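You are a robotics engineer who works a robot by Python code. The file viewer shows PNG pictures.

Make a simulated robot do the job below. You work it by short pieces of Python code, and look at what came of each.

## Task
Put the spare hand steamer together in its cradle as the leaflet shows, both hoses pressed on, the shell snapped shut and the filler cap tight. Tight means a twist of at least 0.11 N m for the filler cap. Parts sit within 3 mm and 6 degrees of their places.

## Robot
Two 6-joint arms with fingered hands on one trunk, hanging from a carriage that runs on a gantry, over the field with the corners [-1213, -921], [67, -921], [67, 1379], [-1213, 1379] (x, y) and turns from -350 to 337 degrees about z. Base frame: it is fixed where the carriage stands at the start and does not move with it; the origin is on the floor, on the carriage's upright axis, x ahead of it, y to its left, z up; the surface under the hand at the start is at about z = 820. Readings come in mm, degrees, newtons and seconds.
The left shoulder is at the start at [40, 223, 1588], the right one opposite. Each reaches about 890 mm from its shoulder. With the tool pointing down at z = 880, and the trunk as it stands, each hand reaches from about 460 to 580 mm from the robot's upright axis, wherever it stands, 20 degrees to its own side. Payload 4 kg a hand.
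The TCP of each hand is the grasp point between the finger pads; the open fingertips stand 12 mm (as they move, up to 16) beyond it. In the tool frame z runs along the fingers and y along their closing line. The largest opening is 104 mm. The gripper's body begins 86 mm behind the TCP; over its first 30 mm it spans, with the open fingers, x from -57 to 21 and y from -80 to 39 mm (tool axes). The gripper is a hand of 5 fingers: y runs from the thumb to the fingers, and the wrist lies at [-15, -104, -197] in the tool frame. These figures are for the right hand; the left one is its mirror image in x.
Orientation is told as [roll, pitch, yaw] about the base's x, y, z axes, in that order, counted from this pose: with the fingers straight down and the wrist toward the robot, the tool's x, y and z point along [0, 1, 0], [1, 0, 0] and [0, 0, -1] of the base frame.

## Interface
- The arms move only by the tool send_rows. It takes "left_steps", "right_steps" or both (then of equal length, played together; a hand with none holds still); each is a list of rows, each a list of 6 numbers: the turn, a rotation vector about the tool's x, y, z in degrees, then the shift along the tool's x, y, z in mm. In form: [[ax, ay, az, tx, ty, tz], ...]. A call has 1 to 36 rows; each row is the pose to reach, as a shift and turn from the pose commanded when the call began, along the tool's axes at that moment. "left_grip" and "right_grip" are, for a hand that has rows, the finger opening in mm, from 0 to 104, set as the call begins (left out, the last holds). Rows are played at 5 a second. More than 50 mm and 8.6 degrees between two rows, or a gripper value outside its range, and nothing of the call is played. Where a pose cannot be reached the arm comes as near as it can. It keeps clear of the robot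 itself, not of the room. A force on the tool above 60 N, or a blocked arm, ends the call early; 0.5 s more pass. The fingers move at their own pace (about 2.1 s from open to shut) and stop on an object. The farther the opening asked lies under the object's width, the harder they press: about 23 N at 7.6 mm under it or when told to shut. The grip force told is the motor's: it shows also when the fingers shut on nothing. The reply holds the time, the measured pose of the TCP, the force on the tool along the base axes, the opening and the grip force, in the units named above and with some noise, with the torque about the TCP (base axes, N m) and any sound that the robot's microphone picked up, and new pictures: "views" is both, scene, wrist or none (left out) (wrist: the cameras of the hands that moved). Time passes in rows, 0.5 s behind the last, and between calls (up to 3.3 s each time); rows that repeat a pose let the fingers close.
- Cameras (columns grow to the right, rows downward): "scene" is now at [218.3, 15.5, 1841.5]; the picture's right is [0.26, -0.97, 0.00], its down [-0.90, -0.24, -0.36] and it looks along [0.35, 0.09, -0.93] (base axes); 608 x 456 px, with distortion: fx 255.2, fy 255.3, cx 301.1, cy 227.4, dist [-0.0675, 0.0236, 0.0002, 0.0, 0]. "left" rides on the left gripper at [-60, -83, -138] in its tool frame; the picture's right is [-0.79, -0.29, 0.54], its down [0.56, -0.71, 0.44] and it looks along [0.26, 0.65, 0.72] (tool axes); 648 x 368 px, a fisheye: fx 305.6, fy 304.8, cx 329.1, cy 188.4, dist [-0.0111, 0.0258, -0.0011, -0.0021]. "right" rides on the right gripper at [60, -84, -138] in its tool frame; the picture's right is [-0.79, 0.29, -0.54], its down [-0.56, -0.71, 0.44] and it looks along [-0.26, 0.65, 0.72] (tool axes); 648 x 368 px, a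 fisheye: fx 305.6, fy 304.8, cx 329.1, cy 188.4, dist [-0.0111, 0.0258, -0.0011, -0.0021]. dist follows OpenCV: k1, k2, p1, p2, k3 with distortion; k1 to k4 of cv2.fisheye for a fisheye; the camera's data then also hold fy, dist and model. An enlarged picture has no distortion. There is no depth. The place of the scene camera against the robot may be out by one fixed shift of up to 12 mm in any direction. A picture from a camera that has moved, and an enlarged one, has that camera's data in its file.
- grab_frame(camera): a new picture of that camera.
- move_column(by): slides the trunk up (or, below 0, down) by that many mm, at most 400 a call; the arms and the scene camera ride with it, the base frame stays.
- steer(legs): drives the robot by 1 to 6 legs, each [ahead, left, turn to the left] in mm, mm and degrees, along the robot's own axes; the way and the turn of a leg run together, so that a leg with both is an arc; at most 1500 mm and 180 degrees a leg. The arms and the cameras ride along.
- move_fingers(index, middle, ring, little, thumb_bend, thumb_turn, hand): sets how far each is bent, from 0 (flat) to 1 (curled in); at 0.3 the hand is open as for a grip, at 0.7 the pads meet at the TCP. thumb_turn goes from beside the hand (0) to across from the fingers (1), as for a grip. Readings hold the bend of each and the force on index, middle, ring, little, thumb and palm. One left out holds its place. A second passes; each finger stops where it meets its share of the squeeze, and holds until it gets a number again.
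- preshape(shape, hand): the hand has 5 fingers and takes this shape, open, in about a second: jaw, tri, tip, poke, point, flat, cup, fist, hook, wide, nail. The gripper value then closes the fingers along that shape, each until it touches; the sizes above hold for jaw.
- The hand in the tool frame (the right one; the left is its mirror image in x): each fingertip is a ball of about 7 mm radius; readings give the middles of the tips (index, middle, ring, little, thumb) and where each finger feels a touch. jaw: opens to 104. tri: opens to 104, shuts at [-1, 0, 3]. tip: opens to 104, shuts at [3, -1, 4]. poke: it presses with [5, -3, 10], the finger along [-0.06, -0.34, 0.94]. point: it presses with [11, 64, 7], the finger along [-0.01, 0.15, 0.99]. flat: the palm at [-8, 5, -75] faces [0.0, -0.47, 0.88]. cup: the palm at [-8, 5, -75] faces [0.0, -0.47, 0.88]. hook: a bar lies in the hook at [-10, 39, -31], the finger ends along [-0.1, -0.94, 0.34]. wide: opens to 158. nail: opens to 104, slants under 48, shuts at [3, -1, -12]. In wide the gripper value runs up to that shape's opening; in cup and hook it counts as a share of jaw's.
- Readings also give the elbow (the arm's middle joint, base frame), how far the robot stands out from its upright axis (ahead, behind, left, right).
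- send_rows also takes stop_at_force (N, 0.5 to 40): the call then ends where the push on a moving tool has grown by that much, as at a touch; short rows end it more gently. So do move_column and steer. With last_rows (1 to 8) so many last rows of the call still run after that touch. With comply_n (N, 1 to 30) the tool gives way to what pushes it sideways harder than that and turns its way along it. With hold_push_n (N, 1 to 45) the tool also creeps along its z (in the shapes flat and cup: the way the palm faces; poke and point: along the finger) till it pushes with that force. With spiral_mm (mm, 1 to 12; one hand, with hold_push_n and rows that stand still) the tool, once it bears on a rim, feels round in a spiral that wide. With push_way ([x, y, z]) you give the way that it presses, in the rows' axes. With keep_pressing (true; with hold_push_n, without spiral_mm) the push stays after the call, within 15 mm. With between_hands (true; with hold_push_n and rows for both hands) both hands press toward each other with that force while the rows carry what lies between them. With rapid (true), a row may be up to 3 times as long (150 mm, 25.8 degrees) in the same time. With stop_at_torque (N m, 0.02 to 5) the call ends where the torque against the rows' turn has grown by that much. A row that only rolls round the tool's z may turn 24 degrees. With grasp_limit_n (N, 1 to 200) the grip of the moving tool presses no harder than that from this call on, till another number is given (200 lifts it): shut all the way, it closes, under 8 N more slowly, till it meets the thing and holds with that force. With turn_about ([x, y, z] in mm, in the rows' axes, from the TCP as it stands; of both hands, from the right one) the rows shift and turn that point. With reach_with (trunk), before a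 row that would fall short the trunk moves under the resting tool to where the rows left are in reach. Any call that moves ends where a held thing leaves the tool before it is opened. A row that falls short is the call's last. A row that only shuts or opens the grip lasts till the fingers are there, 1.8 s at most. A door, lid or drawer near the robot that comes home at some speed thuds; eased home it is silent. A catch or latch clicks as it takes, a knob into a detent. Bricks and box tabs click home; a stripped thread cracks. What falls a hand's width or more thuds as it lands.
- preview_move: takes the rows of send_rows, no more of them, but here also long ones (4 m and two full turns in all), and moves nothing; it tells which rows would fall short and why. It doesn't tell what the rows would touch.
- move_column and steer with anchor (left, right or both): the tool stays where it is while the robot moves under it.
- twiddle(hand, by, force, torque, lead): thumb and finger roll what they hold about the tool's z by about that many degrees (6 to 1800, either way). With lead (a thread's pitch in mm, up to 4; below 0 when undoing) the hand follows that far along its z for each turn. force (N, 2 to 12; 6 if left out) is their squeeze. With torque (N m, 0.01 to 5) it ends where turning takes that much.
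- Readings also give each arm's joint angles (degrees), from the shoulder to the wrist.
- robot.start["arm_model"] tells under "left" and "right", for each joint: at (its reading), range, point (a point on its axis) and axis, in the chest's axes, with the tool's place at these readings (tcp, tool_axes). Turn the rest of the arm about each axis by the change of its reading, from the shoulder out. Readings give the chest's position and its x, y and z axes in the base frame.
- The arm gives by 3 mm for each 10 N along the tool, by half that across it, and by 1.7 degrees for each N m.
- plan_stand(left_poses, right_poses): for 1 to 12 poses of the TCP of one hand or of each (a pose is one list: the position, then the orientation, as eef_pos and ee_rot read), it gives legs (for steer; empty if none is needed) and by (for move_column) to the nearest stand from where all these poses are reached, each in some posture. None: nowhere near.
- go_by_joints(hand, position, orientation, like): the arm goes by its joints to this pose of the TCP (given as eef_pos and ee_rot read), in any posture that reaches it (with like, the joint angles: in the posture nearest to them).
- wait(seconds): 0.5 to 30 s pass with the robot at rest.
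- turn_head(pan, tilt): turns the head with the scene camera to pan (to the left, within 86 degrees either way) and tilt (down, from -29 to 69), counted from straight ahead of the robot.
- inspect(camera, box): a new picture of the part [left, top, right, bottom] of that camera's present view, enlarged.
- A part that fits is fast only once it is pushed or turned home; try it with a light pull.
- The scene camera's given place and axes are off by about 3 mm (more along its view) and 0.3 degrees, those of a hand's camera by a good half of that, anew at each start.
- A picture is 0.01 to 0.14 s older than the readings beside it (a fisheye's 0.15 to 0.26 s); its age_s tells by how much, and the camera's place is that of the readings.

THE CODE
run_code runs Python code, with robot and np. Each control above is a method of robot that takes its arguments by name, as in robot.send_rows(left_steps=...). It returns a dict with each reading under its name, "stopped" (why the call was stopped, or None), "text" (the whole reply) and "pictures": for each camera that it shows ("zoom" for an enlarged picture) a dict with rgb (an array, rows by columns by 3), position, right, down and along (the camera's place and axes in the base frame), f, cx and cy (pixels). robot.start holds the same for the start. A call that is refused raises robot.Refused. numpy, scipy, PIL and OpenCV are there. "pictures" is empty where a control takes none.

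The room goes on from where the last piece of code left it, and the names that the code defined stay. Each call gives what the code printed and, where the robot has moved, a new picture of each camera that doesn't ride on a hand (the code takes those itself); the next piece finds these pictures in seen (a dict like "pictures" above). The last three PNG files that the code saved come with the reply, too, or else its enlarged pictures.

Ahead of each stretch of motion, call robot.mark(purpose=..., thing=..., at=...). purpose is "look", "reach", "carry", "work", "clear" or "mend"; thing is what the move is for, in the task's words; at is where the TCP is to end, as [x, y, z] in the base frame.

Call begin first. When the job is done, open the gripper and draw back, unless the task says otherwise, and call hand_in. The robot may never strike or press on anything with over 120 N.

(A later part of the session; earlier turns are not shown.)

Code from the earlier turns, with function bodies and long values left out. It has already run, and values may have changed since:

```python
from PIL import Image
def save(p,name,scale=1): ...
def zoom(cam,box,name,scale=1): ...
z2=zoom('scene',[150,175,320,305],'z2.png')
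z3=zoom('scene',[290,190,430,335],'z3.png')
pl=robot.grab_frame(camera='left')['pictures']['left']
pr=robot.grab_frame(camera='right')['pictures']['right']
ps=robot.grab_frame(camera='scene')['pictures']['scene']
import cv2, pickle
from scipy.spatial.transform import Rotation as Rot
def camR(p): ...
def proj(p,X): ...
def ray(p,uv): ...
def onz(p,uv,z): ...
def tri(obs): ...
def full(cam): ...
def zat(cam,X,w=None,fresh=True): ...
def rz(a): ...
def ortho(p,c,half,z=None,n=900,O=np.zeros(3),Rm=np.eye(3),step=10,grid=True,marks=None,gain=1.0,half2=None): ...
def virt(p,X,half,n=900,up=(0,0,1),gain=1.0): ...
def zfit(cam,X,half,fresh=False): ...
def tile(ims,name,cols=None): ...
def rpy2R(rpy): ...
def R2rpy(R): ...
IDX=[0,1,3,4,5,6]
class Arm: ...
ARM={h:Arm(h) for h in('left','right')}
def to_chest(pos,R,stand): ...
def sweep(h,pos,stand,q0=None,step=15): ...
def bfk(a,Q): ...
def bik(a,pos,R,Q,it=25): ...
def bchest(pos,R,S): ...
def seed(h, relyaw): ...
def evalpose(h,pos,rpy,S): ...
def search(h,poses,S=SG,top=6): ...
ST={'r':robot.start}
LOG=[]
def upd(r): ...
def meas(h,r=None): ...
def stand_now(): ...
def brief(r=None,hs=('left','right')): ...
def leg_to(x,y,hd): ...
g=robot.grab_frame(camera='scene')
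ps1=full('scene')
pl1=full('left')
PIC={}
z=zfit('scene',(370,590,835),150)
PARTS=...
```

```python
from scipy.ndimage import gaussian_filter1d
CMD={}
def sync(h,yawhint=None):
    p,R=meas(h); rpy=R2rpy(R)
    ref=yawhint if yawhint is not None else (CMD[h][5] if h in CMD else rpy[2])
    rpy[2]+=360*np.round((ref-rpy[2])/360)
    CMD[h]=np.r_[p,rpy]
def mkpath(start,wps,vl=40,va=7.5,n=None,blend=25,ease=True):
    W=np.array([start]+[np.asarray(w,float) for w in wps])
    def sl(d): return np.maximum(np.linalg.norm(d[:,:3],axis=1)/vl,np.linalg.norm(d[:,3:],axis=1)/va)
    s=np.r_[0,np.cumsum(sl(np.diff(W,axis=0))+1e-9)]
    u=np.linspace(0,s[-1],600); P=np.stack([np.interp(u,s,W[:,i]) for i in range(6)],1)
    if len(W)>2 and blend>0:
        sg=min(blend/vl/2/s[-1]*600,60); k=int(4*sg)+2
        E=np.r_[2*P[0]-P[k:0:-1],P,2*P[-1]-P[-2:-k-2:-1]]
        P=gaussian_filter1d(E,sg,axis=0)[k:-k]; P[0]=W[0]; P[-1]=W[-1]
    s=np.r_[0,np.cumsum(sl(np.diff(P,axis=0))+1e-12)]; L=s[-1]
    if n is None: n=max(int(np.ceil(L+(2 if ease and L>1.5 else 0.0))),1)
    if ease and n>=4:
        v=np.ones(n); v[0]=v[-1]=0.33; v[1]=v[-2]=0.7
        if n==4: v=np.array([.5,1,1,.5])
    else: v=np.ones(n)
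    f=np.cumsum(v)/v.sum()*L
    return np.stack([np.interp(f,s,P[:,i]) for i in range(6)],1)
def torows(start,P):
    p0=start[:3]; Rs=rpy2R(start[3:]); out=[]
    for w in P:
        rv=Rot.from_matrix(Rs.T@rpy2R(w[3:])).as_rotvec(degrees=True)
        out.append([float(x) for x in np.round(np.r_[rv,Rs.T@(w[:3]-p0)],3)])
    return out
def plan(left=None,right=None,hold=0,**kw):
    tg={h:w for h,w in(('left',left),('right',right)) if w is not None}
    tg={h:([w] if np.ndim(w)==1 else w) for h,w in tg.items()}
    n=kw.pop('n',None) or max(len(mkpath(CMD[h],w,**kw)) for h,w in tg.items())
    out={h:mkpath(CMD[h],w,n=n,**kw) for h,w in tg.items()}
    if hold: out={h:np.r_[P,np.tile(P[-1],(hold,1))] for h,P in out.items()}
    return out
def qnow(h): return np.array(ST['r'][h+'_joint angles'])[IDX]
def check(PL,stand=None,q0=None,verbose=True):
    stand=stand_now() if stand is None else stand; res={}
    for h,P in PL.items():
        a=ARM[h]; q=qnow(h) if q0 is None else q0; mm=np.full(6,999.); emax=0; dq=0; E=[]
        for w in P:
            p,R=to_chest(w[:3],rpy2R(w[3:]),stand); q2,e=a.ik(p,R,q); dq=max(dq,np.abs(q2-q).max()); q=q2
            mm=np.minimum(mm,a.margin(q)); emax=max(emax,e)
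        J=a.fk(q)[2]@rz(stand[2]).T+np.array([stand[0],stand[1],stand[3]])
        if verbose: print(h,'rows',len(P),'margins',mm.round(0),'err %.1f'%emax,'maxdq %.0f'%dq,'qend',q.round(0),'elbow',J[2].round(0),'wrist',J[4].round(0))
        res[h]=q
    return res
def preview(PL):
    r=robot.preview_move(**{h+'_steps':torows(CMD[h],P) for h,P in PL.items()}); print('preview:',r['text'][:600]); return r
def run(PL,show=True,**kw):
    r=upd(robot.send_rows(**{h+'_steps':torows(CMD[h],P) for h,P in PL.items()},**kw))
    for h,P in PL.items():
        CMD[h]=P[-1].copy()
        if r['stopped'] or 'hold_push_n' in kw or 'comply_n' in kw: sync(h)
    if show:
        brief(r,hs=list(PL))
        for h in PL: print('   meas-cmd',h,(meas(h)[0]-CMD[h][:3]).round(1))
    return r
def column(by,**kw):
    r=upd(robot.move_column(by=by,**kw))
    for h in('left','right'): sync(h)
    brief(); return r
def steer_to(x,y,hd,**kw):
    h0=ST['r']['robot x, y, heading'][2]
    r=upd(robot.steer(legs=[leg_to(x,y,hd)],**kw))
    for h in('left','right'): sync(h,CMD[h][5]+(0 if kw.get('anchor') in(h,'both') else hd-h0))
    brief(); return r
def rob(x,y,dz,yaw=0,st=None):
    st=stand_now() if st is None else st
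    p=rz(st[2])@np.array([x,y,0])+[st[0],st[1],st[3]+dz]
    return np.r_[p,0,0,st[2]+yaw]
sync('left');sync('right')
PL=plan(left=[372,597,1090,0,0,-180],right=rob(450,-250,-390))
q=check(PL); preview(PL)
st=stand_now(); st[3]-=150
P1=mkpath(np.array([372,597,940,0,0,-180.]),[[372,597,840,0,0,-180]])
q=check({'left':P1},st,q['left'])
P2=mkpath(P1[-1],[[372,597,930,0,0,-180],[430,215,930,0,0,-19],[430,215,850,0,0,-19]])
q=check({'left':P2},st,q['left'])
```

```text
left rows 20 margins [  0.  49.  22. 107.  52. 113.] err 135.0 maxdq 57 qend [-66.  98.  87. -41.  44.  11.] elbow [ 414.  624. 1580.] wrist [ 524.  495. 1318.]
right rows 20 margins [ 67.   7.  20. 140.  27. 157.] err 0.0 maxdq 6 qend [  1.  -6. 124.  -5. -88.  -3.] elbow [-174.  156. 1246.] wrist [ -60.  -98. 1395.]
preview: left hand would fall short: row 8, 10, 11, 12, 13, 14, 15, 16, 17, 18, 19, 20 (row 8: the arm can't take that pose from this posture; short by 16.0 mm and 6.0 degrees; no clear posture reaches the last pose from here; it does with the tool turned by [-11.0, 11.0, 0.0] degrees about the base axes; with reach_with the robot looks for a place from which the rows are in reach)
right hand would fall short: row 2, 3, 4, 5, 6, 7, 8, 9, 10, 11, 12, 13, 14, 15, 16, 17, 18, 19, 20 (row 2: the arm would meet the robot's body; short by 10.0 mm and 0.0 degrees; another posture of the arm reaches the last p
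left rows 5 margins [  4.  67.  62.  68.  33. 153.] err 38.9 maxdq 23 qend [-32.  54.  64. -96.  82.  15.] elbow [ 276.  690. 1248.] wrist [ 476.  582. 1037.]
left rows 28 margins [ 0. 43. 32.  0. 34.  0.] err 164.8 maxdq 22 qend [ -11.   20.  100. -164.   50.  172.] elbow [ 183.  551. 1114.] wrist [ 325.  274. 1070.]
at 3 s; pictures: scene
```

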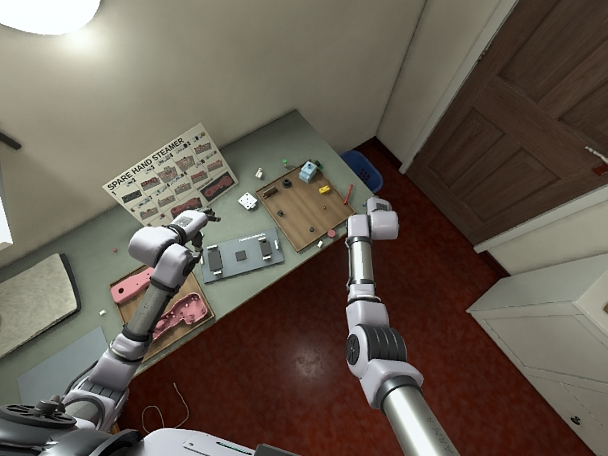

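```python
st=stand_now()
# right hand rising in place (same as trunk sinking under it)
PL=plan(right=CMD['right']+[0,0,160,0,0,0]); check(PL); preview(PL)
for dz in (130,160,190):
    s2=st.copy(); s2[3]-=dz
    c=CMD['left'].copy(); c[2]-=dz
    print(dz)
    P1=mkpath(c,[[372,597,930,0,0,-180],[372,597,840,0,0,-180]])
    q=check({'left':P1},s2)
    P2=mkpath(P1[-1],[[372,597,920,0,0,-180],[430,215,920,0,0,-19],[430,215,850,0,0,-19]])
    q=check({'left':P2},s2,q['left'])
    PL=plan(left=[[372,597,930+dz,0,0,-180],[372,597,840+dz,0,0,-180]]); preview(PL)
```

```text
right rows 7 margins [ 91.   1.  49. 140.  46. 157.] err 0.0 maxdq 7 qend [ 27. -22.  78. -23. -69.   5.] elbow [ -16.  113. 1317.] wrist [ 161. -140. 1379.]
preview: right hand would fall short: row 2, 3, 4, 5, 6, 7 (row 2: the arm would meet the robot's body; short by 24.0 mm and 0.0 degrees; the last pose is in reach with the trunk moved by -350.0 mm; with reach_with the robot looks for a place from which the rows are in reach)
right fingertips at the last pose, as now bent (base frame): [[284.0, -248.0, 1179.0], [269.0, -262.0, 1178.0], [253.0, -276.0, 1182.0], [232.0, -288.0, 1200.0], [200.0, -165.0, 1180.0]]
130
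left rows 22 margins [ 8. 49. 23. 27. 31. 28.] err 0.0 maxdq 34 qend [ -31.   49.   85.   77.  -84. -144.] elbow [ 258.  686. 1250.] wrist [ 476.  582. 1037.]
left rows 27 margins [14. 21. 29. 50. 32. 30.] err 0.0 maxdq 15 qend [ -8.  -1.  87. -26. -48.  42.] elbow [  99.  458. 1113.] wrist [ 336.  263. 1047.]
preview: every row is in reach
left fingertips at the last pose, as now bent (base frame): [[313.0, 608.0, 968.0], [312.0, 587.0, 967.0], [312.0, 566.0, 971.0], [316.0, 542.0, 989.0], [430.0, 597.0, 969.0]]
160
left rows 22 margins [  0.  49.  22. 105.  52. 112.] err 314.4 maxdq 57 qend [-66.  94.  85. -43.  45.   8.] elbow [ 399.  646. 1409.] wrist [ 515.  524. 1145.]
left rows 27 margins [ 0. 43. 32.  0. 51.  0.] err 307.9 maxdq 22 qend [ -12.   20.  102. -164.   52.  172.] elbow [ 185.  554. 1106.] wrist [ 325.  274. 1069.]
preview: left hand would fall short: row 8, 10, 11, 12, 13, 14, 15, 16, 17, 18, 19 (row 8: the arm can't take that pose from this posture; short by 17.0 mm and 6.0 degrees; another posture of the arm reaches the last pose; with reach_with the robot looks for a place from which the rows are in reach)
left fingertips at the last pose, as now bent (base frame): [[313.0, 608.0, 998.0], [312.0, 587.0, 997.0], [312.0, 566.0, 1001.0], [316.0, 542.0, 1019.0], [430.0, 597.0, 999.0]]
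190
left rows 22 margins [ 0. 49. 22. 78. 38. 90.] err 91.5 maxdq 59 qend [-41.  62.  72. -86.  77.  19.] elbow [ 295.  709. 1255.] wrist [ 476.  582. 1037.]
left rows 27 margins [  0.  21.  19.  82.  40. 110.] err 151.3 maxdq 47 qend [ -9.  -2.  99. -23. -59.  36.] elbow [  92.  461. 1053.] wrist [ 336.  263. 1047.]
preview: left hand would fall short: row 7, 8, 9, 10, 11, 12, 13, 14, 15, 16, 17, 18, 19, 20 (row 7: the arm can't take that pose from this posture; short by 7.0 mm and 3.0 degrees; another posture of the arm reaches the last pose; with reach_with the robot looks for a place from which the rows are in reach)
left fingertips at the last pose, as now bent (base frame): [[313.0, 608.0, 1028.0], [312.0, 587.0, 1027.0], [312.0, 566.0, 1031.0], [316.0, 542.0, 1049.0], [430.0, 597.0, 1029.0]]
at 3 s; pictures: scene
```

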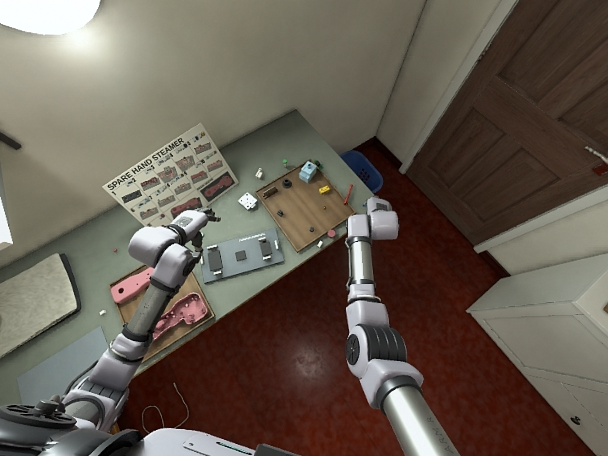

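```python
import re
def pose_of(h,q,st=None):
    st=stand_now() if st is None else st
    t,R,_,_=ARM[h].fk(q); M=rz(st[2]); return np.r_[M@t+[st[0],st[1],st[3]],R2rpy(M@R)]
def firstfail(h,P):
    r=robot.preview_move(**{h+'_steps':torows(CMD[h],P)}); t=r['text']
    m=re.search(r'fall short: row (\d+).*?\((.*?);',t)
    return (int(m.group(1)),m.group(2)) if m else None
qa=qnow('left')
for q1 in (-40,-25,-10,0,10,20,30,40,50,60):
    out=[]
    for q4 in (60,100):
        qb=np.array([q1,16,q4,0,-55,0.]); Qs=[qa+(qb-qa)*f for f in np.linspace(1/12,1,12)]
        q2s=np.linspace(14,-22,19); Qs+=[np.array([q1,x,q4,0,-55,0.]) for x in q2s]
        f=firstfail('left',[pose_of('left',q) for q in Qs])
        out.append(None if f is None else ((q2s[f[0]-13] if f[0]>12 else 'early'),f[1][7:50]))
    print(q1,out)
```

```text
-40 [(np.float64(-10.0), " the arm would meet the robot's body"), (np.float64(-10.0), " the arm would meet the robot's body")]
-25 [(np.float64(-12.0), " the arm would meet the robot's body"), (np.float64(-12.0), " the arm would meet the robot's body")]
-10 [(np.float64(-12.0), " the arm would meet the robot's body"), (np.float64(-12.0), " the arm would meet the robot's body")]
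0 [(np.float64(-12.0), " the arm would meet the robot's body"), (np.float64(-12.0), " the arm would meet the robot's body")]
10 [(np.float64(-12.0), " the arm would meet the robot's body"), (np.float64(-12.0), " the arm would meet the robot's body")]
20 [(np.float64(-12.0), " the arm would meet the robot's body"), (np.float64(-14.0), " the arm would meet the robot's body")]
30 [(np.float64(-16.0), " the arm would meet the robot's body"), (np.float64(-16.0), " the arm would meet the robot's body")]
40 [(np.float64(-20.0), " the arm would meet the robot's body"), (np.float64(-20.0), " the arm would meet the robot's body")]
50 [None, None]
60 [None, None]
at 3 s; pictures: scene
```

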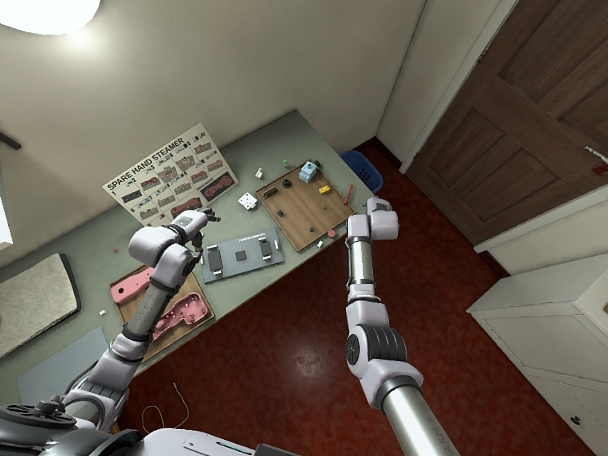

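```python
def q2min(q1): return np.interp(q1,[-40,20,30,40,50],[-9,-10.5,-14.5,-18.5,-23])
def margins(a,Q):
    Q=np.atleast_2d(Q); mg=np.minimum(Q-a.rng[:,0],a.rng[:,1]-Q)
    mg[:,1]=np.minimum(mg[:,1],(Q[:,1]-q2min(Q[:,0]))*1.5); mg[:,2]=np.minimum(mg[:,2],Q[:,2]-20); mg[:,4]=np.minimum(mg[:,4],-Q[:,4]-15)
    return mg
Arm.margin=lambda s,q: margins(s,q)[0]
def evalpose(h,pos,rpy,S):
    a=ARM[h]; p,R=bchest(pos,rpy2R(rpy),S); rel=rpy[2]-S[:,2]
    Q0=seed(h,rel)
    if h=='right': Q0[:,3]*=-1; Q0[:,5]*=-1
    Q,e,P=bik(a,p,R,np.clip(Q0,a.rng[:,0],a.rng[:,1]))
    m=margins(a,Q).min(1); m[e>1]=-99; m[np.abs(Q[:,5]-Q0[:,5])>120]=-99
    return m,Q
def via(a,b,lam=0,k=6):
    """waypoints from a to b, the turn leading (lam>0) or lagging the shift"""
    a=np.asarray(a,float);b=np.asarray(b,float); out=[]
    for f in np.linspace(0,1,k+1)[1:]:
        g=f+lam*f*(1-f); fp=f-lam*f*(1-f)
        out.append(np.r_[a[:3]+(b[:3]-a[:3])*fp,a[3:]+(b[3:]-a[3:])*g])
    return out
for lam in (0,0.4,0.8):
    PL=plan(left=via(CMD['left'],[372,597,1060,0,0,-180],lam),right=[rob(560,-230,-540),rob(450,-290,-420)])
    check(PL)
preview(PL)
```

```text
left rows 20 margins [ 6. 49. 23. 27. -4. 32.] err 0.0 maxdq 35 qend [ -60.   85.  102.  109.  -56. -140.] elbow [ 371.  679. 1545.] wrist [ 476.  582. 1257.]
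right rows 20 margins [ 64.  -4.  23. 140.  26. 157.] err 0.0 maxdq 5 qend [ -2.   5. 121.   4. -81.   3.] elbow [-238.  129. 1244.] wrist [ -91. -124. 1365.]
left rows 20 margins [ 6. 49. 24. 55. 28. 32.] err 0.0 maxdq 11 qend [ -60.   85.  102.  109.  -56. -140.] elbow [ 371.  679. 1545.] wrist [ 476.  582. 1257.]
right rows 20 margins [ 64.  -4.  23. 140.  26. 157.] err 0.0 maxdq 5 qend [ -2.   5. 121.   4. -81.   3.] elbow [-238.  129. 1244.] wrist [ -91. -124. 1365.]
left rows 22 margins [ 6. 48. 24. 55. 33. 32.] err 0.0 maxdq 9 qend [ -60.   85.  102.  109.  -56. -140.] elbow [ 371.  679. 1545.] wrist [ 476.  582. 1257.]
right rows 22 margins [ 64.  -4.  23. 140.  26. 156.] err 0.0 maxdq 4 qend [ -2.   5. 121.   4. -81.   3.] elbow [-238.  129. 1244.] wrist [ -91. -124. 1365.]
preview: every row is in reach
left fingertips at the last pose, as now bent (base frame): [[313.0, 608.0, 1058.0], [312.0, 587.0, 1057.0], [312.0, 566.0, 1061.0], [316.0, 542.0, 1079.0], [430.0, 597.0, 1059.0]]
right fingertips at the last pose, as now bent (base frame): [[32.0, -232.0, 1165.0], [17.0, -246.0, 1164.0], [1.0, -260.0, 1168.0], [-20.0, -272.0, 1186.0], [-52.0, -149.0, 1166.0]]
at 3 s; pictures: scene
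```

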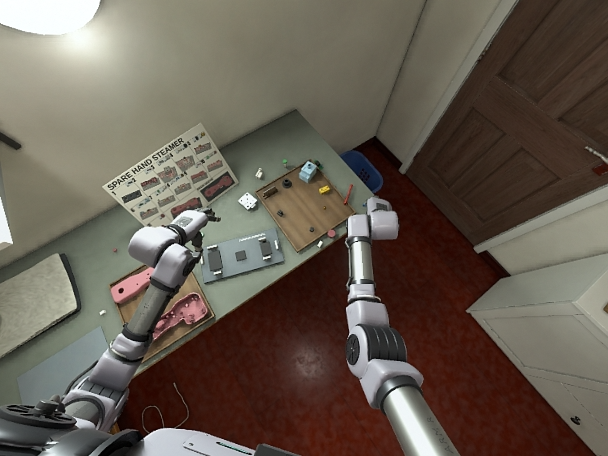

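```python
za=robot.inspect(camera='scene',box=[0,200,80,260])['pictures']['zoom']; save(za,'a.png')
Image.fromarray(ps['rgb'][95:155,80:160]).resize((640,480),Image.LANCZOS).save('b.png')
print(tri([(ps,(118,126)),(ps1,(13,243))]))
st=stand_now()
for dz,hz in ((90,910),(110,910),(70,910)):
    print(dz)
    PL=plan(left=via(CMD['left'],[372,597,hz+dz,0,0,-180],0.5)); q=check(PL)
    s2=st.copy(); s2[3]-=dz
    P1=mkpath(np.array([372,597,hz,0,0,-180.]),[[372,597,840,0,0,-180]])
    q=check({'left':P1},s2,q['left'])
    P2=mkpath(P1[-1],via([372,597,900,0,0,-180],[430,215,900,0,0,-19],-0.3)+[[430,215,850,0,0,-19]])
    q=check({'left':P2},s2,q['left'])
```

```text
(array([ 556.3 ,  596.54, 1342.62]), array([0.11, 0.11]))
90
left rows 20 margins [28. 48. 24. 70. 34. 32.] err 0.0 maxdq 11 qend [ -38.   57.   92.   84.  -80. -140.] elbow [ 277.  705. 1419.] wrist [ 476.  582. 1197.]
left rows 4 margins [31. 65. 53. 83. 28. 21.] err 0.0 maxdq 6 qend [ -23.   42.   73.   69.  -87. -151.] elbow [ 244.  652. 1249.] wrist [ 476.  582. 1037.]
left rows 25 margins [38. 13. 42. 77. 26. 25.] err 0.0 maxdq 10 qend [ -6.  -1.  76. -29. -41.  48.] elbow [ 108.  451. 1152.] wrist [ 336.  263. 1047.]
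110
left rows 20 margins [23. 48. 24. 68. 34. 34.] err 0.0 maxdq 11 qend [ -43.   63.   96.   90.  -75. -138.] elbow [ 297.  711. 1452.] wrist [ 476.  582. 1217.]
left rows 4 margins [26. 68. 51. 78. 29. 25.] err 0.0 maxdq 6 qend [ -27.   45.   79.   73.  -86. -147.] elbow [ 249.  671. 1248.] wrist [ 476.  582. 1037.]
left rows 25 margins [35. 13. 38. 73. 30. 28.] err 0.0 maxdq 10 qend [ -7.  -1.  82. -27. -45.  45.] elbow [ 103.  455. 1132.] wrist [ 336.  263. 1047.]
70
left rows 20 margins [33. 48. 24. 72. 32. 29.] err 0.0 maxdq 11 qend [ -33.   52.   87.   79.  -83. -143.] elbow [ 263.  693. 1392.] wrist [ 476.  582. 1177.]
left rows 4 margins [35. 61. 46. 87. 28. 17.] err 0.0 maxdq 7 qend [ -19.   38.   66.   66.  -87. -155.] elbow [ 242.  632. 1253.] wrist [ 476.  582. 1037.]
left rows 25 margins [42. 13. 46. 80. 22. 21.] err 0.0 maxdq 11 qend [ -5.  -1.  71. -32. -37.  51.] elbow [ 114.  446. 1172.] wrist [ 336.  263. 1047.]
at 3 s; pictures: a.png, b.png
```

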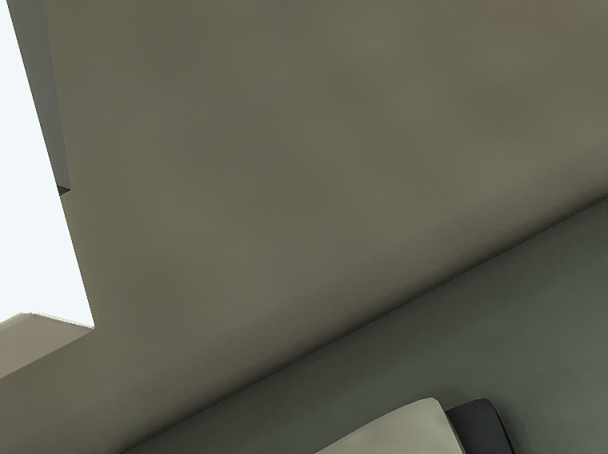

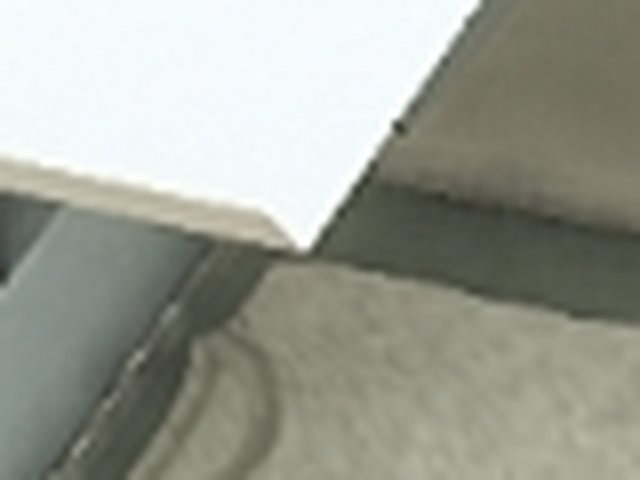

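```python
PL=plan(left=via(CMD['left'],[374,597,1012,0,0,-180],0.5),right=[rob(560,-230,-540),rob(450,-290,-440)])
check(PL); p=preview(PL)
assert 'every row' in p['text']
robot.mark(purpose='reach',thing='lower shell',at=[374,597,840])
run(PL)
column(-90)
pl2=full('left'); ps2=full('scene'); save(pl2,'a.png',2)
print({k:v for k,v in pl2.items() if k!='rgb'})
```

```text
left rows 20 margins [26. 48. 24. 69. 34. 33.] err 0.0 maxdq 11 qend [ -40.   60.   94.   87.  -78. -139.] elbow [ 288.  708. 1437.] wrist [ 478.  582. 1209.]
right rows 20 margins [ 63.  -4.  26. 140.  26. 157.] err 0.0 maxdq 5 qend [ -3.   5. 118.   4. -77.   2.] elbow [-241.  136. 1243.] wrist [ -91. -124. 1345.]
preview: every row is in reach
left fingertips at the last pose, as now bent (base frame): [[315.0, 608.0, 1010.0], [314.0, 587.0, 1009.0], [314.0, 566.0, 1013.0], [318.0, 542.0, 1031.0], [432.0, 597.0, 1011.0]]
right fingertips at the last pose, as now bent (base frame): [[32.0, -232.0, 1145.0], [17.0, -246.0, 1144.0], [1.0, -260.0, 1148.0], [-20.0, -272.0, 1166.0], [-52.0, -149.0, 1146.0]]
t 7.2 stopped: None | base [-81.2, 335.6, -49.9] chest [-80.2, 337.1, 1587.5]
  left [372.4, 597.0, 1012.9] [-0.1, -0.2, -179.9] F [0.7, -0.1, -0.7] T [0.04, 0.0, 0.01] open 103.8 grip 0.0 q [-40.4, 60.4, 0.0, 94.1, 87.7, -77.3, -139.2]
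  right [-13.8, -194.1, 1148.3] [0.0, 0.0, -49.8] F [0.3, 0.0, 0.8] T [0.03, 0.0, -0.03] open 103.6 grip 0.2 q [-3.8, 5.2, 0.0, 118.2, 4.0, -77.3, 2.5]
  + left joints allow a turn about the tool's z of [50.0, -80.0]
  + right joints allow a turn about the tool's z of [60.0, -100.0]
  + the right upper arm leant on something, up to 22 N 
   meas-cmd left [-1.6  0.   0.9]
   meas-cmd right [-1.5  0.3  0.8]
t 8.8 stopped: None | base [-81.2, 335.6, -49.9] chest [-80.2, 336.4, 1496.6]
  left [371.1, 597.4, 923.3] [-0.2, -0.2, -179.8] F [-0.4, 0.5, -0.7] T [0.0, -0.01, 0.01] open 103.8 grip 0.0 q [-40.7, 60.7, 0.0, 94.3, 87.9, -77.2, -138.9]
  right [-14.6, -194.0, 1057.3] [0.0, -0.1, -49.8] F [-0.4, -0.6, 0.1] T [0.0, -0.03, -0.02] open 103.6 grip 0.1 q [-3.8, 5.3, 0.0, 118.4, 4.1, -77.5, 2.6]
{'position': array([ 455.2,  657.5, 1060.2]), 'right': array([ 0.29,  0.79, -0.54]), 'down': array([ 0.71, -0.56, -0.44]), 'along': array([-0.65, -0.26, -0.72]), 'f': 305.6, 'cx': 329.1, 'cy': 188.4, 'fy': 304.8, 'dist': array([-0.01,  0.03, -0.  , -0.  ]), 'model': 'fisheye', 'age_s': 0.213}
at 9 s; pictures: scene, a.png
```

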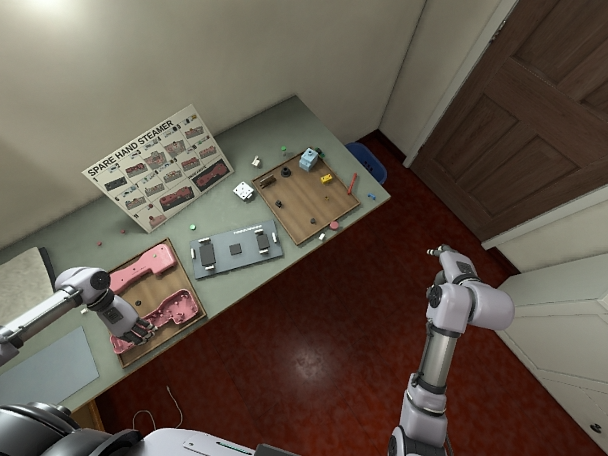

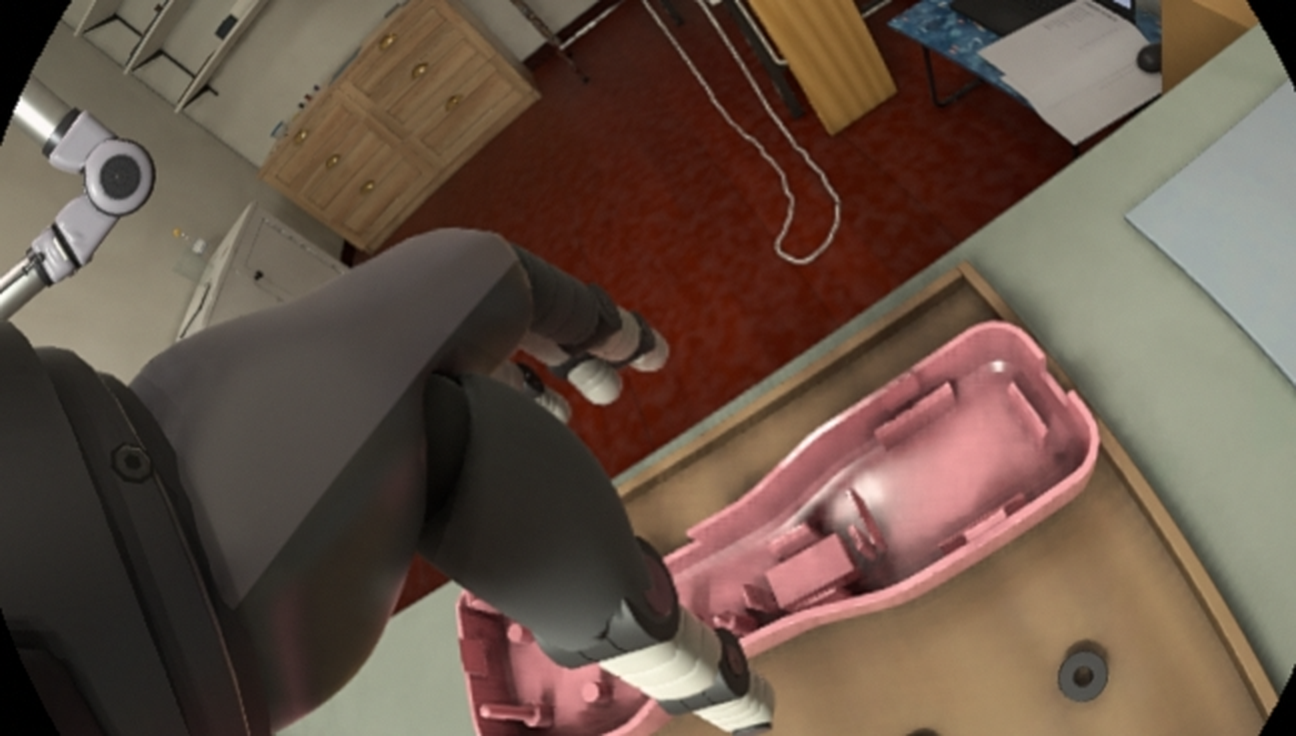

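```python
PIC['l2_shell']=zfit('left',(375,640,840),130)
PIC['l2_tail']=zfit('left',(375,680,840),70)
PIC['l2_mid']=zfit('left',(375,600,840),60)
PIC['s2_shell']=zfit('scene',(370,585,835),150)
PIC['s2_head']=zfit('scene',(365,500,835),70)
PIC['s2_upper']=zfit('scene',(565,585,845),150)
PIC['s2_cradle']=zfit('scene',(440,225,835),170)
PIC['s2_crA']=zfit('scene',(485,325,835),90);PIC['s2_crB']=zfit('scene',(405,130,835),90)
PIC['s2_rtray']=zfit('scene',(500,-130,825),260)
for k,X in PARTS.items(): PIC['s2_'+k]=zfit('scene',X,70 if k in('red','tank') else 50)
ortho(PIC['s2_shell'],(370,590,850),80,half2=170,n=1500,step=20).save('a.png')
ortho(PIC['l2_shell'],(370,590,850),80,half2=170,n=1500,step=20).save('b.png')
ortho(PIC['s2_upper'],(570,590,855),80,half2=170,n=1500,step=20).save('c.png')
```

```text
at 9 s; pictures: a.png, b.png, c.png
```

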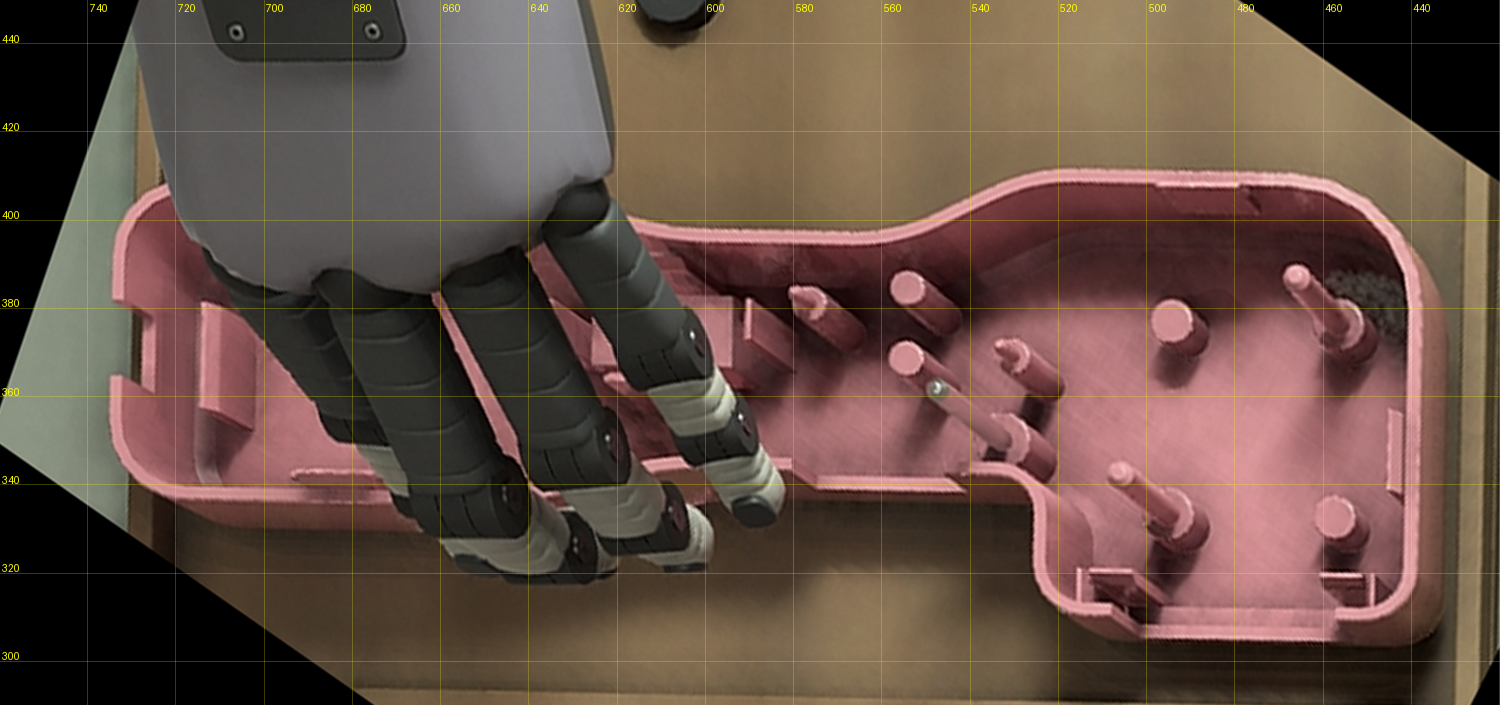

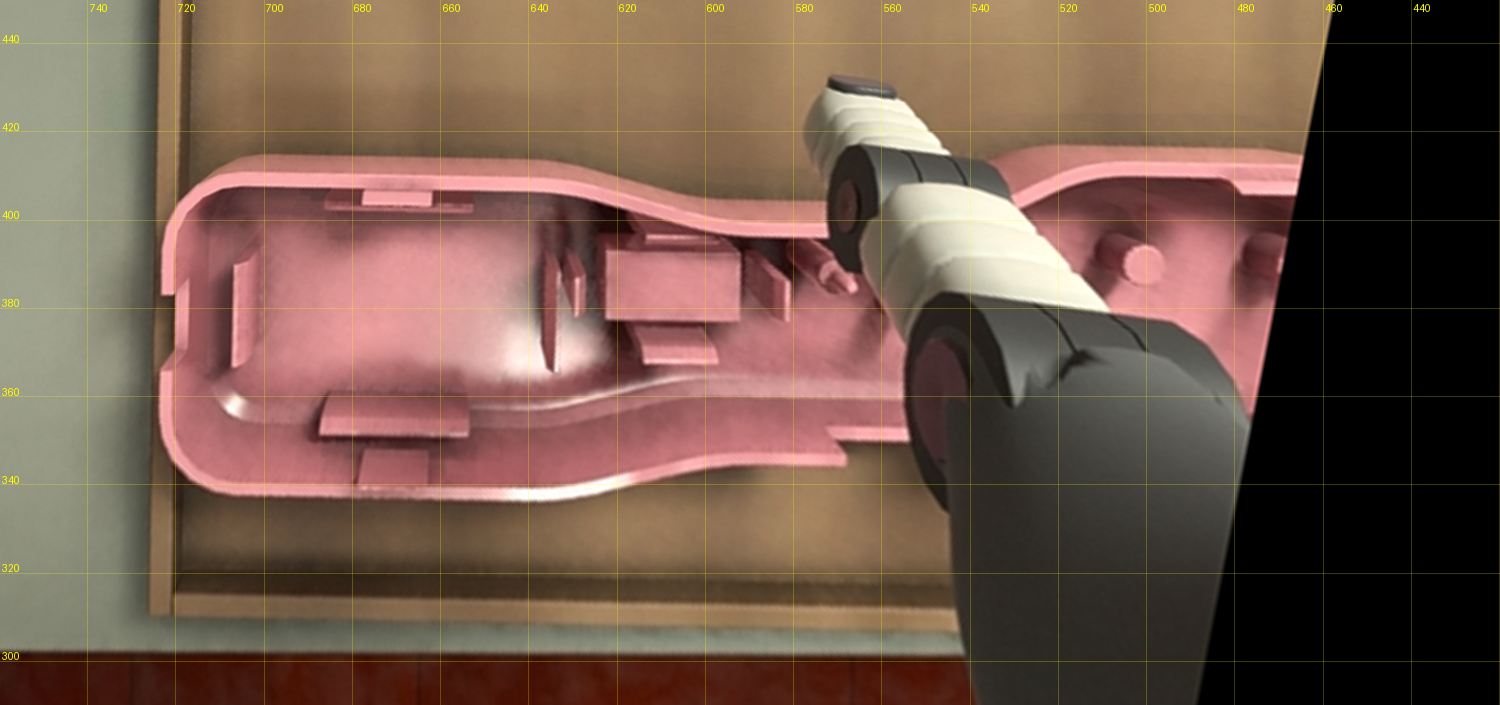

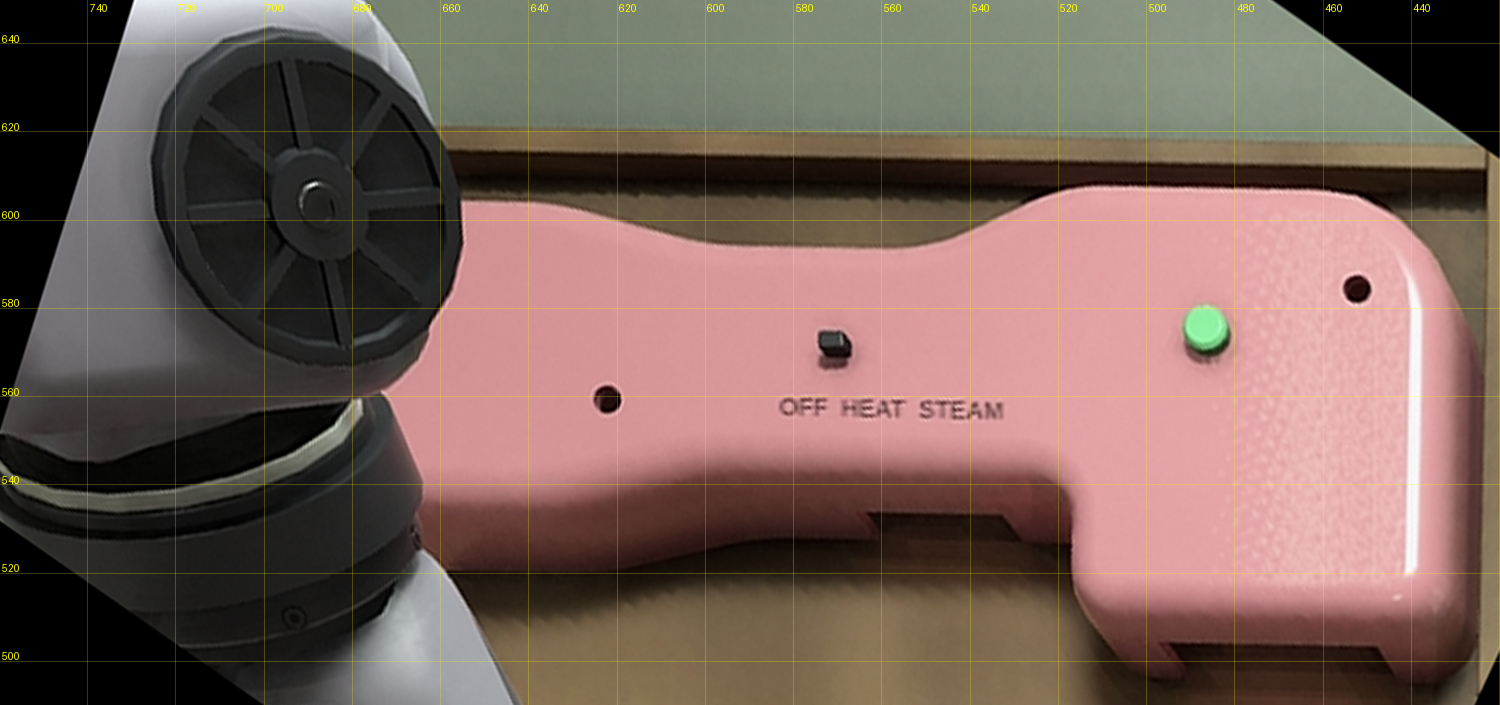

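```python
from scipy.optimize import least_squares
from scipy.sparse import lil_matrix
def opt(c,half,half2,n,z,uv,O=np.zeros(3),Rm=np.eye(3)):
    s=n/(2*max(half,half2)); return Rm@np.array([c[0]+half-(uv[1]+0.5)/s,c[1]+half2-(uv[0]+0.5)/s,z])+O
VIEW={}; OBS=[]; LM={}; CAL={c:np.zeros(6) for c in('scene','left','right')}; VC={}
def addview(v,cam,p): VIEW[v]=(cam,np.array(p['position'],float),camR(p)); VC.setdefault(v,np.zeros(6))
def addobs(l,v,p,uv,sig=None):
    d=camR(p).T@ray(p,uv); global OBS
    OBS=[o for o in OBS if not(o[0]==l and o[1]==v)]
    OBS.append((l,v,d,sig or (0.35 if VIEW[v][0]=='scene' else 0.25)))
def vpose(v,cal=None,vc=None):
    cam,P,R=VIEW[v]; c=CAL[cam] if cal is None else cal; w=VC[v] if vc is None else vc
    return P+R@c[:3]+w[:3],Rot.from_rotvec(np.radians(w[3:])).as_matrix()@R@Rot.from_rotvec(np.radians(c[3:])).as_matrix()
def fix(p,v):
    P,R=vpose(v); q=dict(p); q['position']=P; q['right'],q['down'],q['along']=R.T; return q
def trilm(l):
    A=np.zeros((3,3));b=np.zeros(3);n=0
    for o in OBS:
        if o[0]==l:
            P,R=vpose(o[1]); d=R@o[2]; M=np.eye(3)-np.outer(d,d); A+=M;b+=M@P;n+=1
    return np.linalg.solve(A,b) if n>1 else None
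PRI={'scene':np.array([8,8,8,.3,.3,.3]),'left':np.array([1.7,1.7,2,.17,.17,.17]),'right':np.array([1.7,1.7,2,.17,.17,.17])}
VS={'scene':np.array([.7,.7,.7,.04,.04,.06]),'left':np.array([.7,.7,.7,.08,.08,.08]),'right':np.array([.7,.7,.7,.08,.08,.08])}
EXTRA=[]
def BA(verbose=True):
    cnt={}
    for o in OBS: cnt[o[0]]=cnt.get(o[0],0)+1
    L=[l for l in cnt if cnt[l]>1]; O=[o for o in OBS if cnt[o[0]]>1]; V=sorted({o[1] for o in O}); C=list(CAL)
    li={l:i for i,l in enumerate(L)}; vi={v:i for i,v in enumerate(V)}
    x0=np.r_[np.concatenate([CAL[c] for c in C]),np.concatenate([VC[v] for v in V]),np.concatenate([LM[l] if l in LM else trilm(l) for l in L])]
    oi=np.array([li[o[0]] for o in O]); ov=np.array([vi[o[1]] for o in O]); D=np.array([o[2] for o in O]); sg=np.array([o[3] for o in O])
    E1=np.cross(D,[0.01,1,0.02]); E1/=np.linalg.norm(E1,axis=1)[:,None]; E2=np.cross(D,E1)
    vc_=np.array([C.index(VIEW[v][0]) for v in V]); P0=np.array([VIEW[v][1] for v in V]); R0_=np.array([VIEW[v][2] for v in V])
    pr=np.concatenate([PRI[c] for c in C]+[VS[VIEW[v][0]] for v in V]); nv=18+6*len(V)
    EX=[(li[a],li[b],k,val,s) for a,b,k,val,s in EXTRA if a in li and b in li]
    def f(x):
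        cal=x[:18].reshape(3,6)[vc_]; w=x[18:nv].reshape(-1,6); X=x[nv:].reshape(-1,3)
        P=P0+np.einsum('nij,nj->ni',R0_,cal[:,:3])+w[:,:3]
        R=Rot.from_rotvec(np.radians(w[:,3:])).as_matrix()@R0_@Rot.from_rotvec(np.radians(cal[:,3:])).as_matrix()
        c=np.einsum('nji,nj->ni',R[ov],X[oi]-P[ov])
        r=np.stack([(c*E1).sum(1),(c*E2).sum(1)],1)/sg[:,None]
        r=r/(1+(r**2).sum(1,keepdims=True)/9)**0.25
        ex=[((X[a,2]-X[b,2] if k=='dz' else np.linalg.norm(X[a]-X[b]))-val)/s for a,b,k,val,s in EX]
        return np.r_[r.ravel(),x[:nv]/pr,ex]
    x=x0.copy()
    for it in range(12):
        r=f(x); J=np.zeros((len(r),len(x)))
        for j in range(len(x)):
            y=x.copy(); y[j]+=1e-4; J[:,j]=(f(y)-r)/1e-4
        dx=np.linalg.solve(J.T@J+1e-6*np.eye(len(x)),-J.T@r); x+=dx
        if np.abs(dx).max()<2e-2: break
    for i,c in enumerate(C): CAL[c]=x[6*i:6*i+6]
    for v,i in vi.items(): VC[v]=x[18+6*i:24+6*i]
    for l,i in li.items(): LM[l]=x[nv+3*i:nv+3*i+3]
    r=np.linalg.norm(f(x)[:2*len(O)].reshape(-1,2),axis=1)
    if verbose:
        print('rms/sig %.2f'%np.sqrt((r**2).mean()/2),'bad',[(O[i][0],O[i][1],round(r[i],1)) for i in np.argsort(-r)[:6]])
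        for c in C: print(c,CAL[c])
        if verbose>1:
            for v in V: print(v,VC[v])
for v,cam,p in [('s0','scene',ps),('s1','scene',ps1),('s2','scene',ps2),('l0','left',pl),('l1','left',pl1),('l2','left',pl2),('r0','right',pr)]: addview(v,cam,p)
def picks(v,p,geo,d,sig=None):
    for l,uv in d.items(): addobs(l,v,p,proj(p,opt(*geo,uv))[0],sig)
g=((440,225),130,190,1400,840)
picks('s1',PIC['s1_cradle'],g,dict(A1=(292,194),A2=(467,255),A3=(378,514),A4=(205,454),M1=(645,420),M2=(784,468),M3=(742,591),M4=(604,543),B1=(1023,519),B2=(1160,566),B3=(1099,745),B4=(962,697),P2=(1361,433),P3=(1186,944),P4=(43,555)))
picks('l1',PIC['l1_cradle'],g,dict(A2=(468,227),A3=(381,484),A4=(211,425),M1=(647,391),M2=(783,438),M3=(741,559),M4=(606,513),B1=(1018,487),B2=(1155,533),B3=(1095,709),B4=(959,663),P2=(1340,398),P3=(1168,901),P4=(54,524)))
g=((370,590),80,170,1500,850)
picks('s2',PIC['s2_shell'],g,dict(t_n1=(113,299),t_n2=(111,377),t_n3=(791,469),t_r1=(203,303),t_r2=(201,407),t_post=(1173,320),t_pin=(795,291),t_p1=(748,299),t_p2=(746,338),t_q1=(731,296),t_q2=(732,366)),0.5)
picks('l2',PIC['l2_shell'],g,dict(t_n1=(163,294),t_n2=(161,371),t_n3=(846,464),t_r1=(234,265),t_r2=(232,366),t_post=(1142,263),t_pin=(851,287),t_p1=(788,282),t_p2=(788,320),t_q1=(739,250),t_q2=(739,319)),0.4)
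PIC['s0_cradle']=z2; PIC['s0_rtray']=z3
def patch(p,X,half,res):
    n=int(2*half/res)//2*2+1; k=(np.arange(n)-n//2)*res
    G=np.stack(np.broadcast_arrays(X[0]-k[:,None],X[1]-k[None,:],X[2]),-1).reshape(-1,3)
    uv=proj(p,G).reshape(n,n,2).astype(np.float32); H,W=p['rgb'].shape[:2]
    ok=(uv.min()>=0) and uv[...,0].max()<W and uv[...,1].max()<H
    return cv2.cvtColor(cv2.remap(p['rgb'],uv[...,0],uv[...,1],cv2.INTER_CUBIC),cv2.COLOR_RGB2GRAY).astype(np.float32),ok
def ncc(pa,pb,X,half=6,srch=10,res=0.2,blur=0.5):
    A,o1=patch(pa,X,half,res); B,o2=patch(pb,X,half+srch,res)
    if not(o1 and o2): return None,0
    A=cv2.GaussianBlur(A,(0,0),blur/res);B=cv2.GaussianBlur(B,(0,0),blur/res)
    M=cv2.matchTemplate(B,A,cv2.TM_CCOEFF_NORMED); i,j=np.unravel_index(M.argmax(),M.shape)
    if not(0<i<M.shape[0]-1 and 0<j<M.shape[1]-1): return None,0
    di=0.5*(M[i-1,j]-M[i+1,j])/(M[i-1,j]-2*M[i,j]+M[i+1,j]); dj=0.5*(M[i,j-1]-M[i,j+1])/(M[i,j-1]-2*M[i,j]+M[i,j+1])
    c=M.shape[0]//2
    return np.array([X[0]-(i+di-c)*res,X[1]-(j+dj-c)*res,X[2]]),M[i,j]
def transfer(ls,va,pa,vb,pb,thr=0.8,sig=None,**kw):
    pa=fix(pa,va);pb=fix(pb,vb); out=[]
    for l in ls:
        X=LM[l].copy()
        oa=[o for o in OBS if o[0]==l and o[1]==va]
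        if oa:
            P,R=vpose(va); d=R@oa[0][2]; X=P+d*(X[2]-P[2])/d[2]
        else: addobs(l,va,pa,proj(pa,X)[0],sig)
        Y,s=ncc(pa,pb,X,**kw)
        if s>thr: addobs(l,vb,pb,proj(pb,Y)[0],sig); out.append((l,(Y-X)[:2].round(1).tolist(),round(float(s),2)))
    print(va,'->',vb,out)
BA()
cr=['A1','A2','A3','A4','M1','M2','M3','M4','B1','B2','B3','B4','P2','P3','P4']
LM['A1']=LM['A2']+LM['A4']-LM['A3']
transfer(cr,'s1',PIC['s1_cradle'],'s2',PIC['s2_cradle'])
transfer(cr,'s1',PIC['s1_cradle'],'s0',PIC['s0_cradle'],srch=14)
transfer(cr[1:],'l1',PIC['l1_cradle'],'l0',pl,srch=8,half=8,blur=1,sig=0.8)
BA(2)
for l in LM: print(l,LM[l])
```

```text
rms/sig 0.28 bad [('P3', 's1', np.float64(1.5)), ('P3', 'l1', np.float64(1.0)), ('B3', 's1', np.float64(0.9)), ('P4', 's1', np.float64(0.7)), ('B3', 'l1', np.float64(0.6)), ('A3', 's1', np.float64(0.6))]
scene [-3.92 -1.25  7.99  0.23  0.06 -0.07]
left [ 0.96 -1.21 -0.59  0.    0.07 -0.01]
right [0. 0. 0. 0. 0. 0.]
s1 -> s2 [('A1', [-0.1, -0.1], 1.0), ('A2', [-0.2, -0.1], 0.99), ('A3', [-0.2, -0.2], 1.0), ('A4', [-0.2, -0.0], 1.0), ('M1', [-0.4, -0.1], 1.0), ('M2', [-0.3, -0.1], 1.0), ('M3', [-0.3, -0.2], 1.0), ('M4', [-0.4, -0.1], 1.0), ('B1', [-0.4, -0.1], 1.0), ('B2', [-0.3, -0.2], 1.0), ('B3', [-0.3, -0.1], 1.0), ('B4', [-0.4, -0.1], 1.0), ('P2', [-0.4, -0.2], 0.98), ('P3', [-0.4, -0.1], 1.0), ('P4', [-0.4, -0.3], 0.99)]
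s1 -> s0 [('A1', [1.4, 5.0], 0.99), ('A2', [1.6, 4.3], 0.95), ('A3', [2.2, 3.7], 0.9), ('A4', [2.4, 4.0], 0.94), ('M1', [2.1, 3.8], 0.99), ('M2', [1.8, 3.5], 0.97), ('M3', [2.5, 3.6], 0.85), ('M4', [2.7, 3.6], 0.95), ('B1', [1.9, 3.6], 0.91), ('B2', [2.4, 3.6], 0.94), ('B3', [2.1, 3.6], 0.86), ('B4', [2.3, 3.7], 0.95), ('P2', [1.9, 3.7], 0.87), ('P3', [1.7, 4.1], 0.95), ('P4', [2.8, 2.7], 0.91)]
l1 -> l0 [('A2', [1.2, 2.5], 0.96), ('A3', [0.8, 2.8], 0.97), ('A4', [2.1, 2.0], 0.96), ('M1', [-0.8, 2.2], 1.0), ('M2', [-0.2, 2.9], 0.99), ('M3', [0.7, 2.7], 0.98), ('M4', [0.8, 1.9], 0.98), ('B1', [-1.2, 2.1], 0.95), ('B2', [-0.6, 2.7], 0.99), ('B3', [-0.4, 2.1], 0.97), ('B4', [-0.3, 1.9], 0.99), ('P3', [-0.7, 2.7], 1.0), ('P4', [0.2, 2.2], 0.99)]
rms/sig 0.40 bad [('A4', 'l0', np.float64(1.7)), ('P3', 's1', np.float64(1.3)), ('P3', 'l1', np.float64(1.3)), ('B3', 'l1', np.float64(1.2)), ('B1', 'l0', np.float64(1.1)), ('P4', 's1', np.float64(1.1))]
scene [-5.61  0.06 12.52  0.1   0.03  0.09]
left [ 1.15 -1.07 -1.3  -0.02  0.21  0.09]
right [0. 0. 0. 0. 0. 0.]
l0 [ 0.1  -0.13 -0.1  -0.02 -0.01  0.05]
l1 [-0.23  0.38  0.19  0.05  0.03 -0.07]
l2 [-0.31  0.24 -0.    0.01  0.01 -0.01]
s0 [-0.34 -0.67  0.06 -0.04  0.02  0.02]
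s1 [ 0.34  0.14 -0.2   0.01 -0.02 -0.01]
s2 [ 0.44  0.04  0.05  0.   -0.02 -0.02]
A2 [505.09 287.53 839.76]
A3 [435.49 311.46 839.86]
A4 [451.33 357.54 841.21]
M1 [459.3  239.53 843.33]
M2 [447.2  202.41 840.86]
M3 [414.76 213.74 839.84]
M4 [427.   250.57 841.89]
B1 [433.86 138.34 839.77]
B2 [421.12 101.59 840.51]
B3 [373.18 118.01 840.5 ]
B4 [386.02 154.78 840.53]
P2 [459.76  46.53 832.07]
P3 [321.02  94.55 833.01]
P4 [426.04 401.93 835.33]
t_n1 [386.   723.77 856.42]
t_n2 [368.82 724.43 855.97]
t_n3 [348.1  573.33 856.18]
t_r1 [388.93 710.67 845.11]
t_r2 [365.5  711.15 845.18]
t_post [386.92 494.75 838.48]
t_pin [387.36 572.26 856.76]
t_p1 [387.09 584.6  852.54]
t_p2 [378.51 584.8  852.72]
t_q1 [391.33 592.68 842.83]
t_q2 [375.29 592.64 842.89]
A1 [519.59 333.71 844.06]
at 9 s; pictures: none, as the robot has not moved
```

```python
for l in cr[1:12]: EXTRA.append(('A1',l,'dz',0,0.1))
for l in ('P3','P4'): EXTRA.append(('P2',l,'dz',0,0.1))
EXTRA+= [('t_n1','t_n2','dz',0,0.1),('t_n1','t_n3','dz',0,0.1)]
BA(); print(LM['A1'],LM['P2'],LM['t_n1'],LM['t_n3'])
robot.mark(purpose='reach',thing='lower shell',at=[375,592,850])
r=upd(robot.preshape(shape='tri',hand='left')); print(r['left_fingertips'],r['left_bend'])
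sync('left')
PL=plan(left=[375.5,592,850,0,0,-180.3],vl=20); check(PL)
r=run(PL,left_grip=78)
print(r['left_fingertips'])
pl3=full('left'); save(pl3,'a.png',2)
z=zfit('scene',(375,592,850),70,True); tile([virt(z,(375,592,860),70,n=700)],'b.png')
```

```text
rms/sig 0.48 bad [('A4', 'l0', np.float64(1.8)), ('M1', 's0', np.float64(1.6)), ('M1', 'l1', np.float64(1.4)), ('P4', 'l1', np.float64(1.4)), ('P3', 's1', np.float64(1.4)), ('P3', 'l1', np.float64(1.4))]
scene [-5.93 -0.16 12.06  0.11  0.07  0.07]
left [ 1.01 -0.79 -1.35  0.04  0.21  0.07]
right [0. 0. 0. 0. 0. 0.]
[521.36 334.29 840.21] [459.89  46.28 832.51] [385.88 723.76 856.07] [348.01 573.17 856.07]
[[-10.7, 57.6, 2.7], [9.7, 59.0, 4.4], [27.0, -8.2, -49.6], [42.2, -10.0, -56.3], [0.2, -59.6, 2.0]] [0.3, 0.3, 0.92, 0.93, 0.3, 0.98]
left rows 6 margins [27. 66. 51. 78. 28. 23.] err 0.0 maxdq 5 qend [ -24.   43.   76.   71.  -87. -149.] elbow [ 248.  658. 1255.] wrist [ 480.  576. 1047.]
t 11.4 stopped: None | base [-81.2, 335.6, -49.9] chest [-80.2, 336.5, 1496.6]
  left [376.4, 591.6, 849.8] [0.3, 0.2, 179.6] F [-0.2, 0.1, -0.4] T [-0.03, 0.02, 0.0] open 78.8 grip 0.0 q [-23.7, 43.1, 0.0, 75.8, 70.5, -87.1, -149.6]
  + left joints allow a turn about the tool's z of [30.0, -120.0]
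   meas-cmd left [ 0.9 -0.4 -0.2]
[[-9.3, 45.8, 3.9], [10.5, 45.5, 4.4], [25.8, -7.7, -55.3], [42.1, -9.4, -62.1], [-0.2, -46.5, 3.4]]
at 11 s; pictures: scene, a.png, b.png
```

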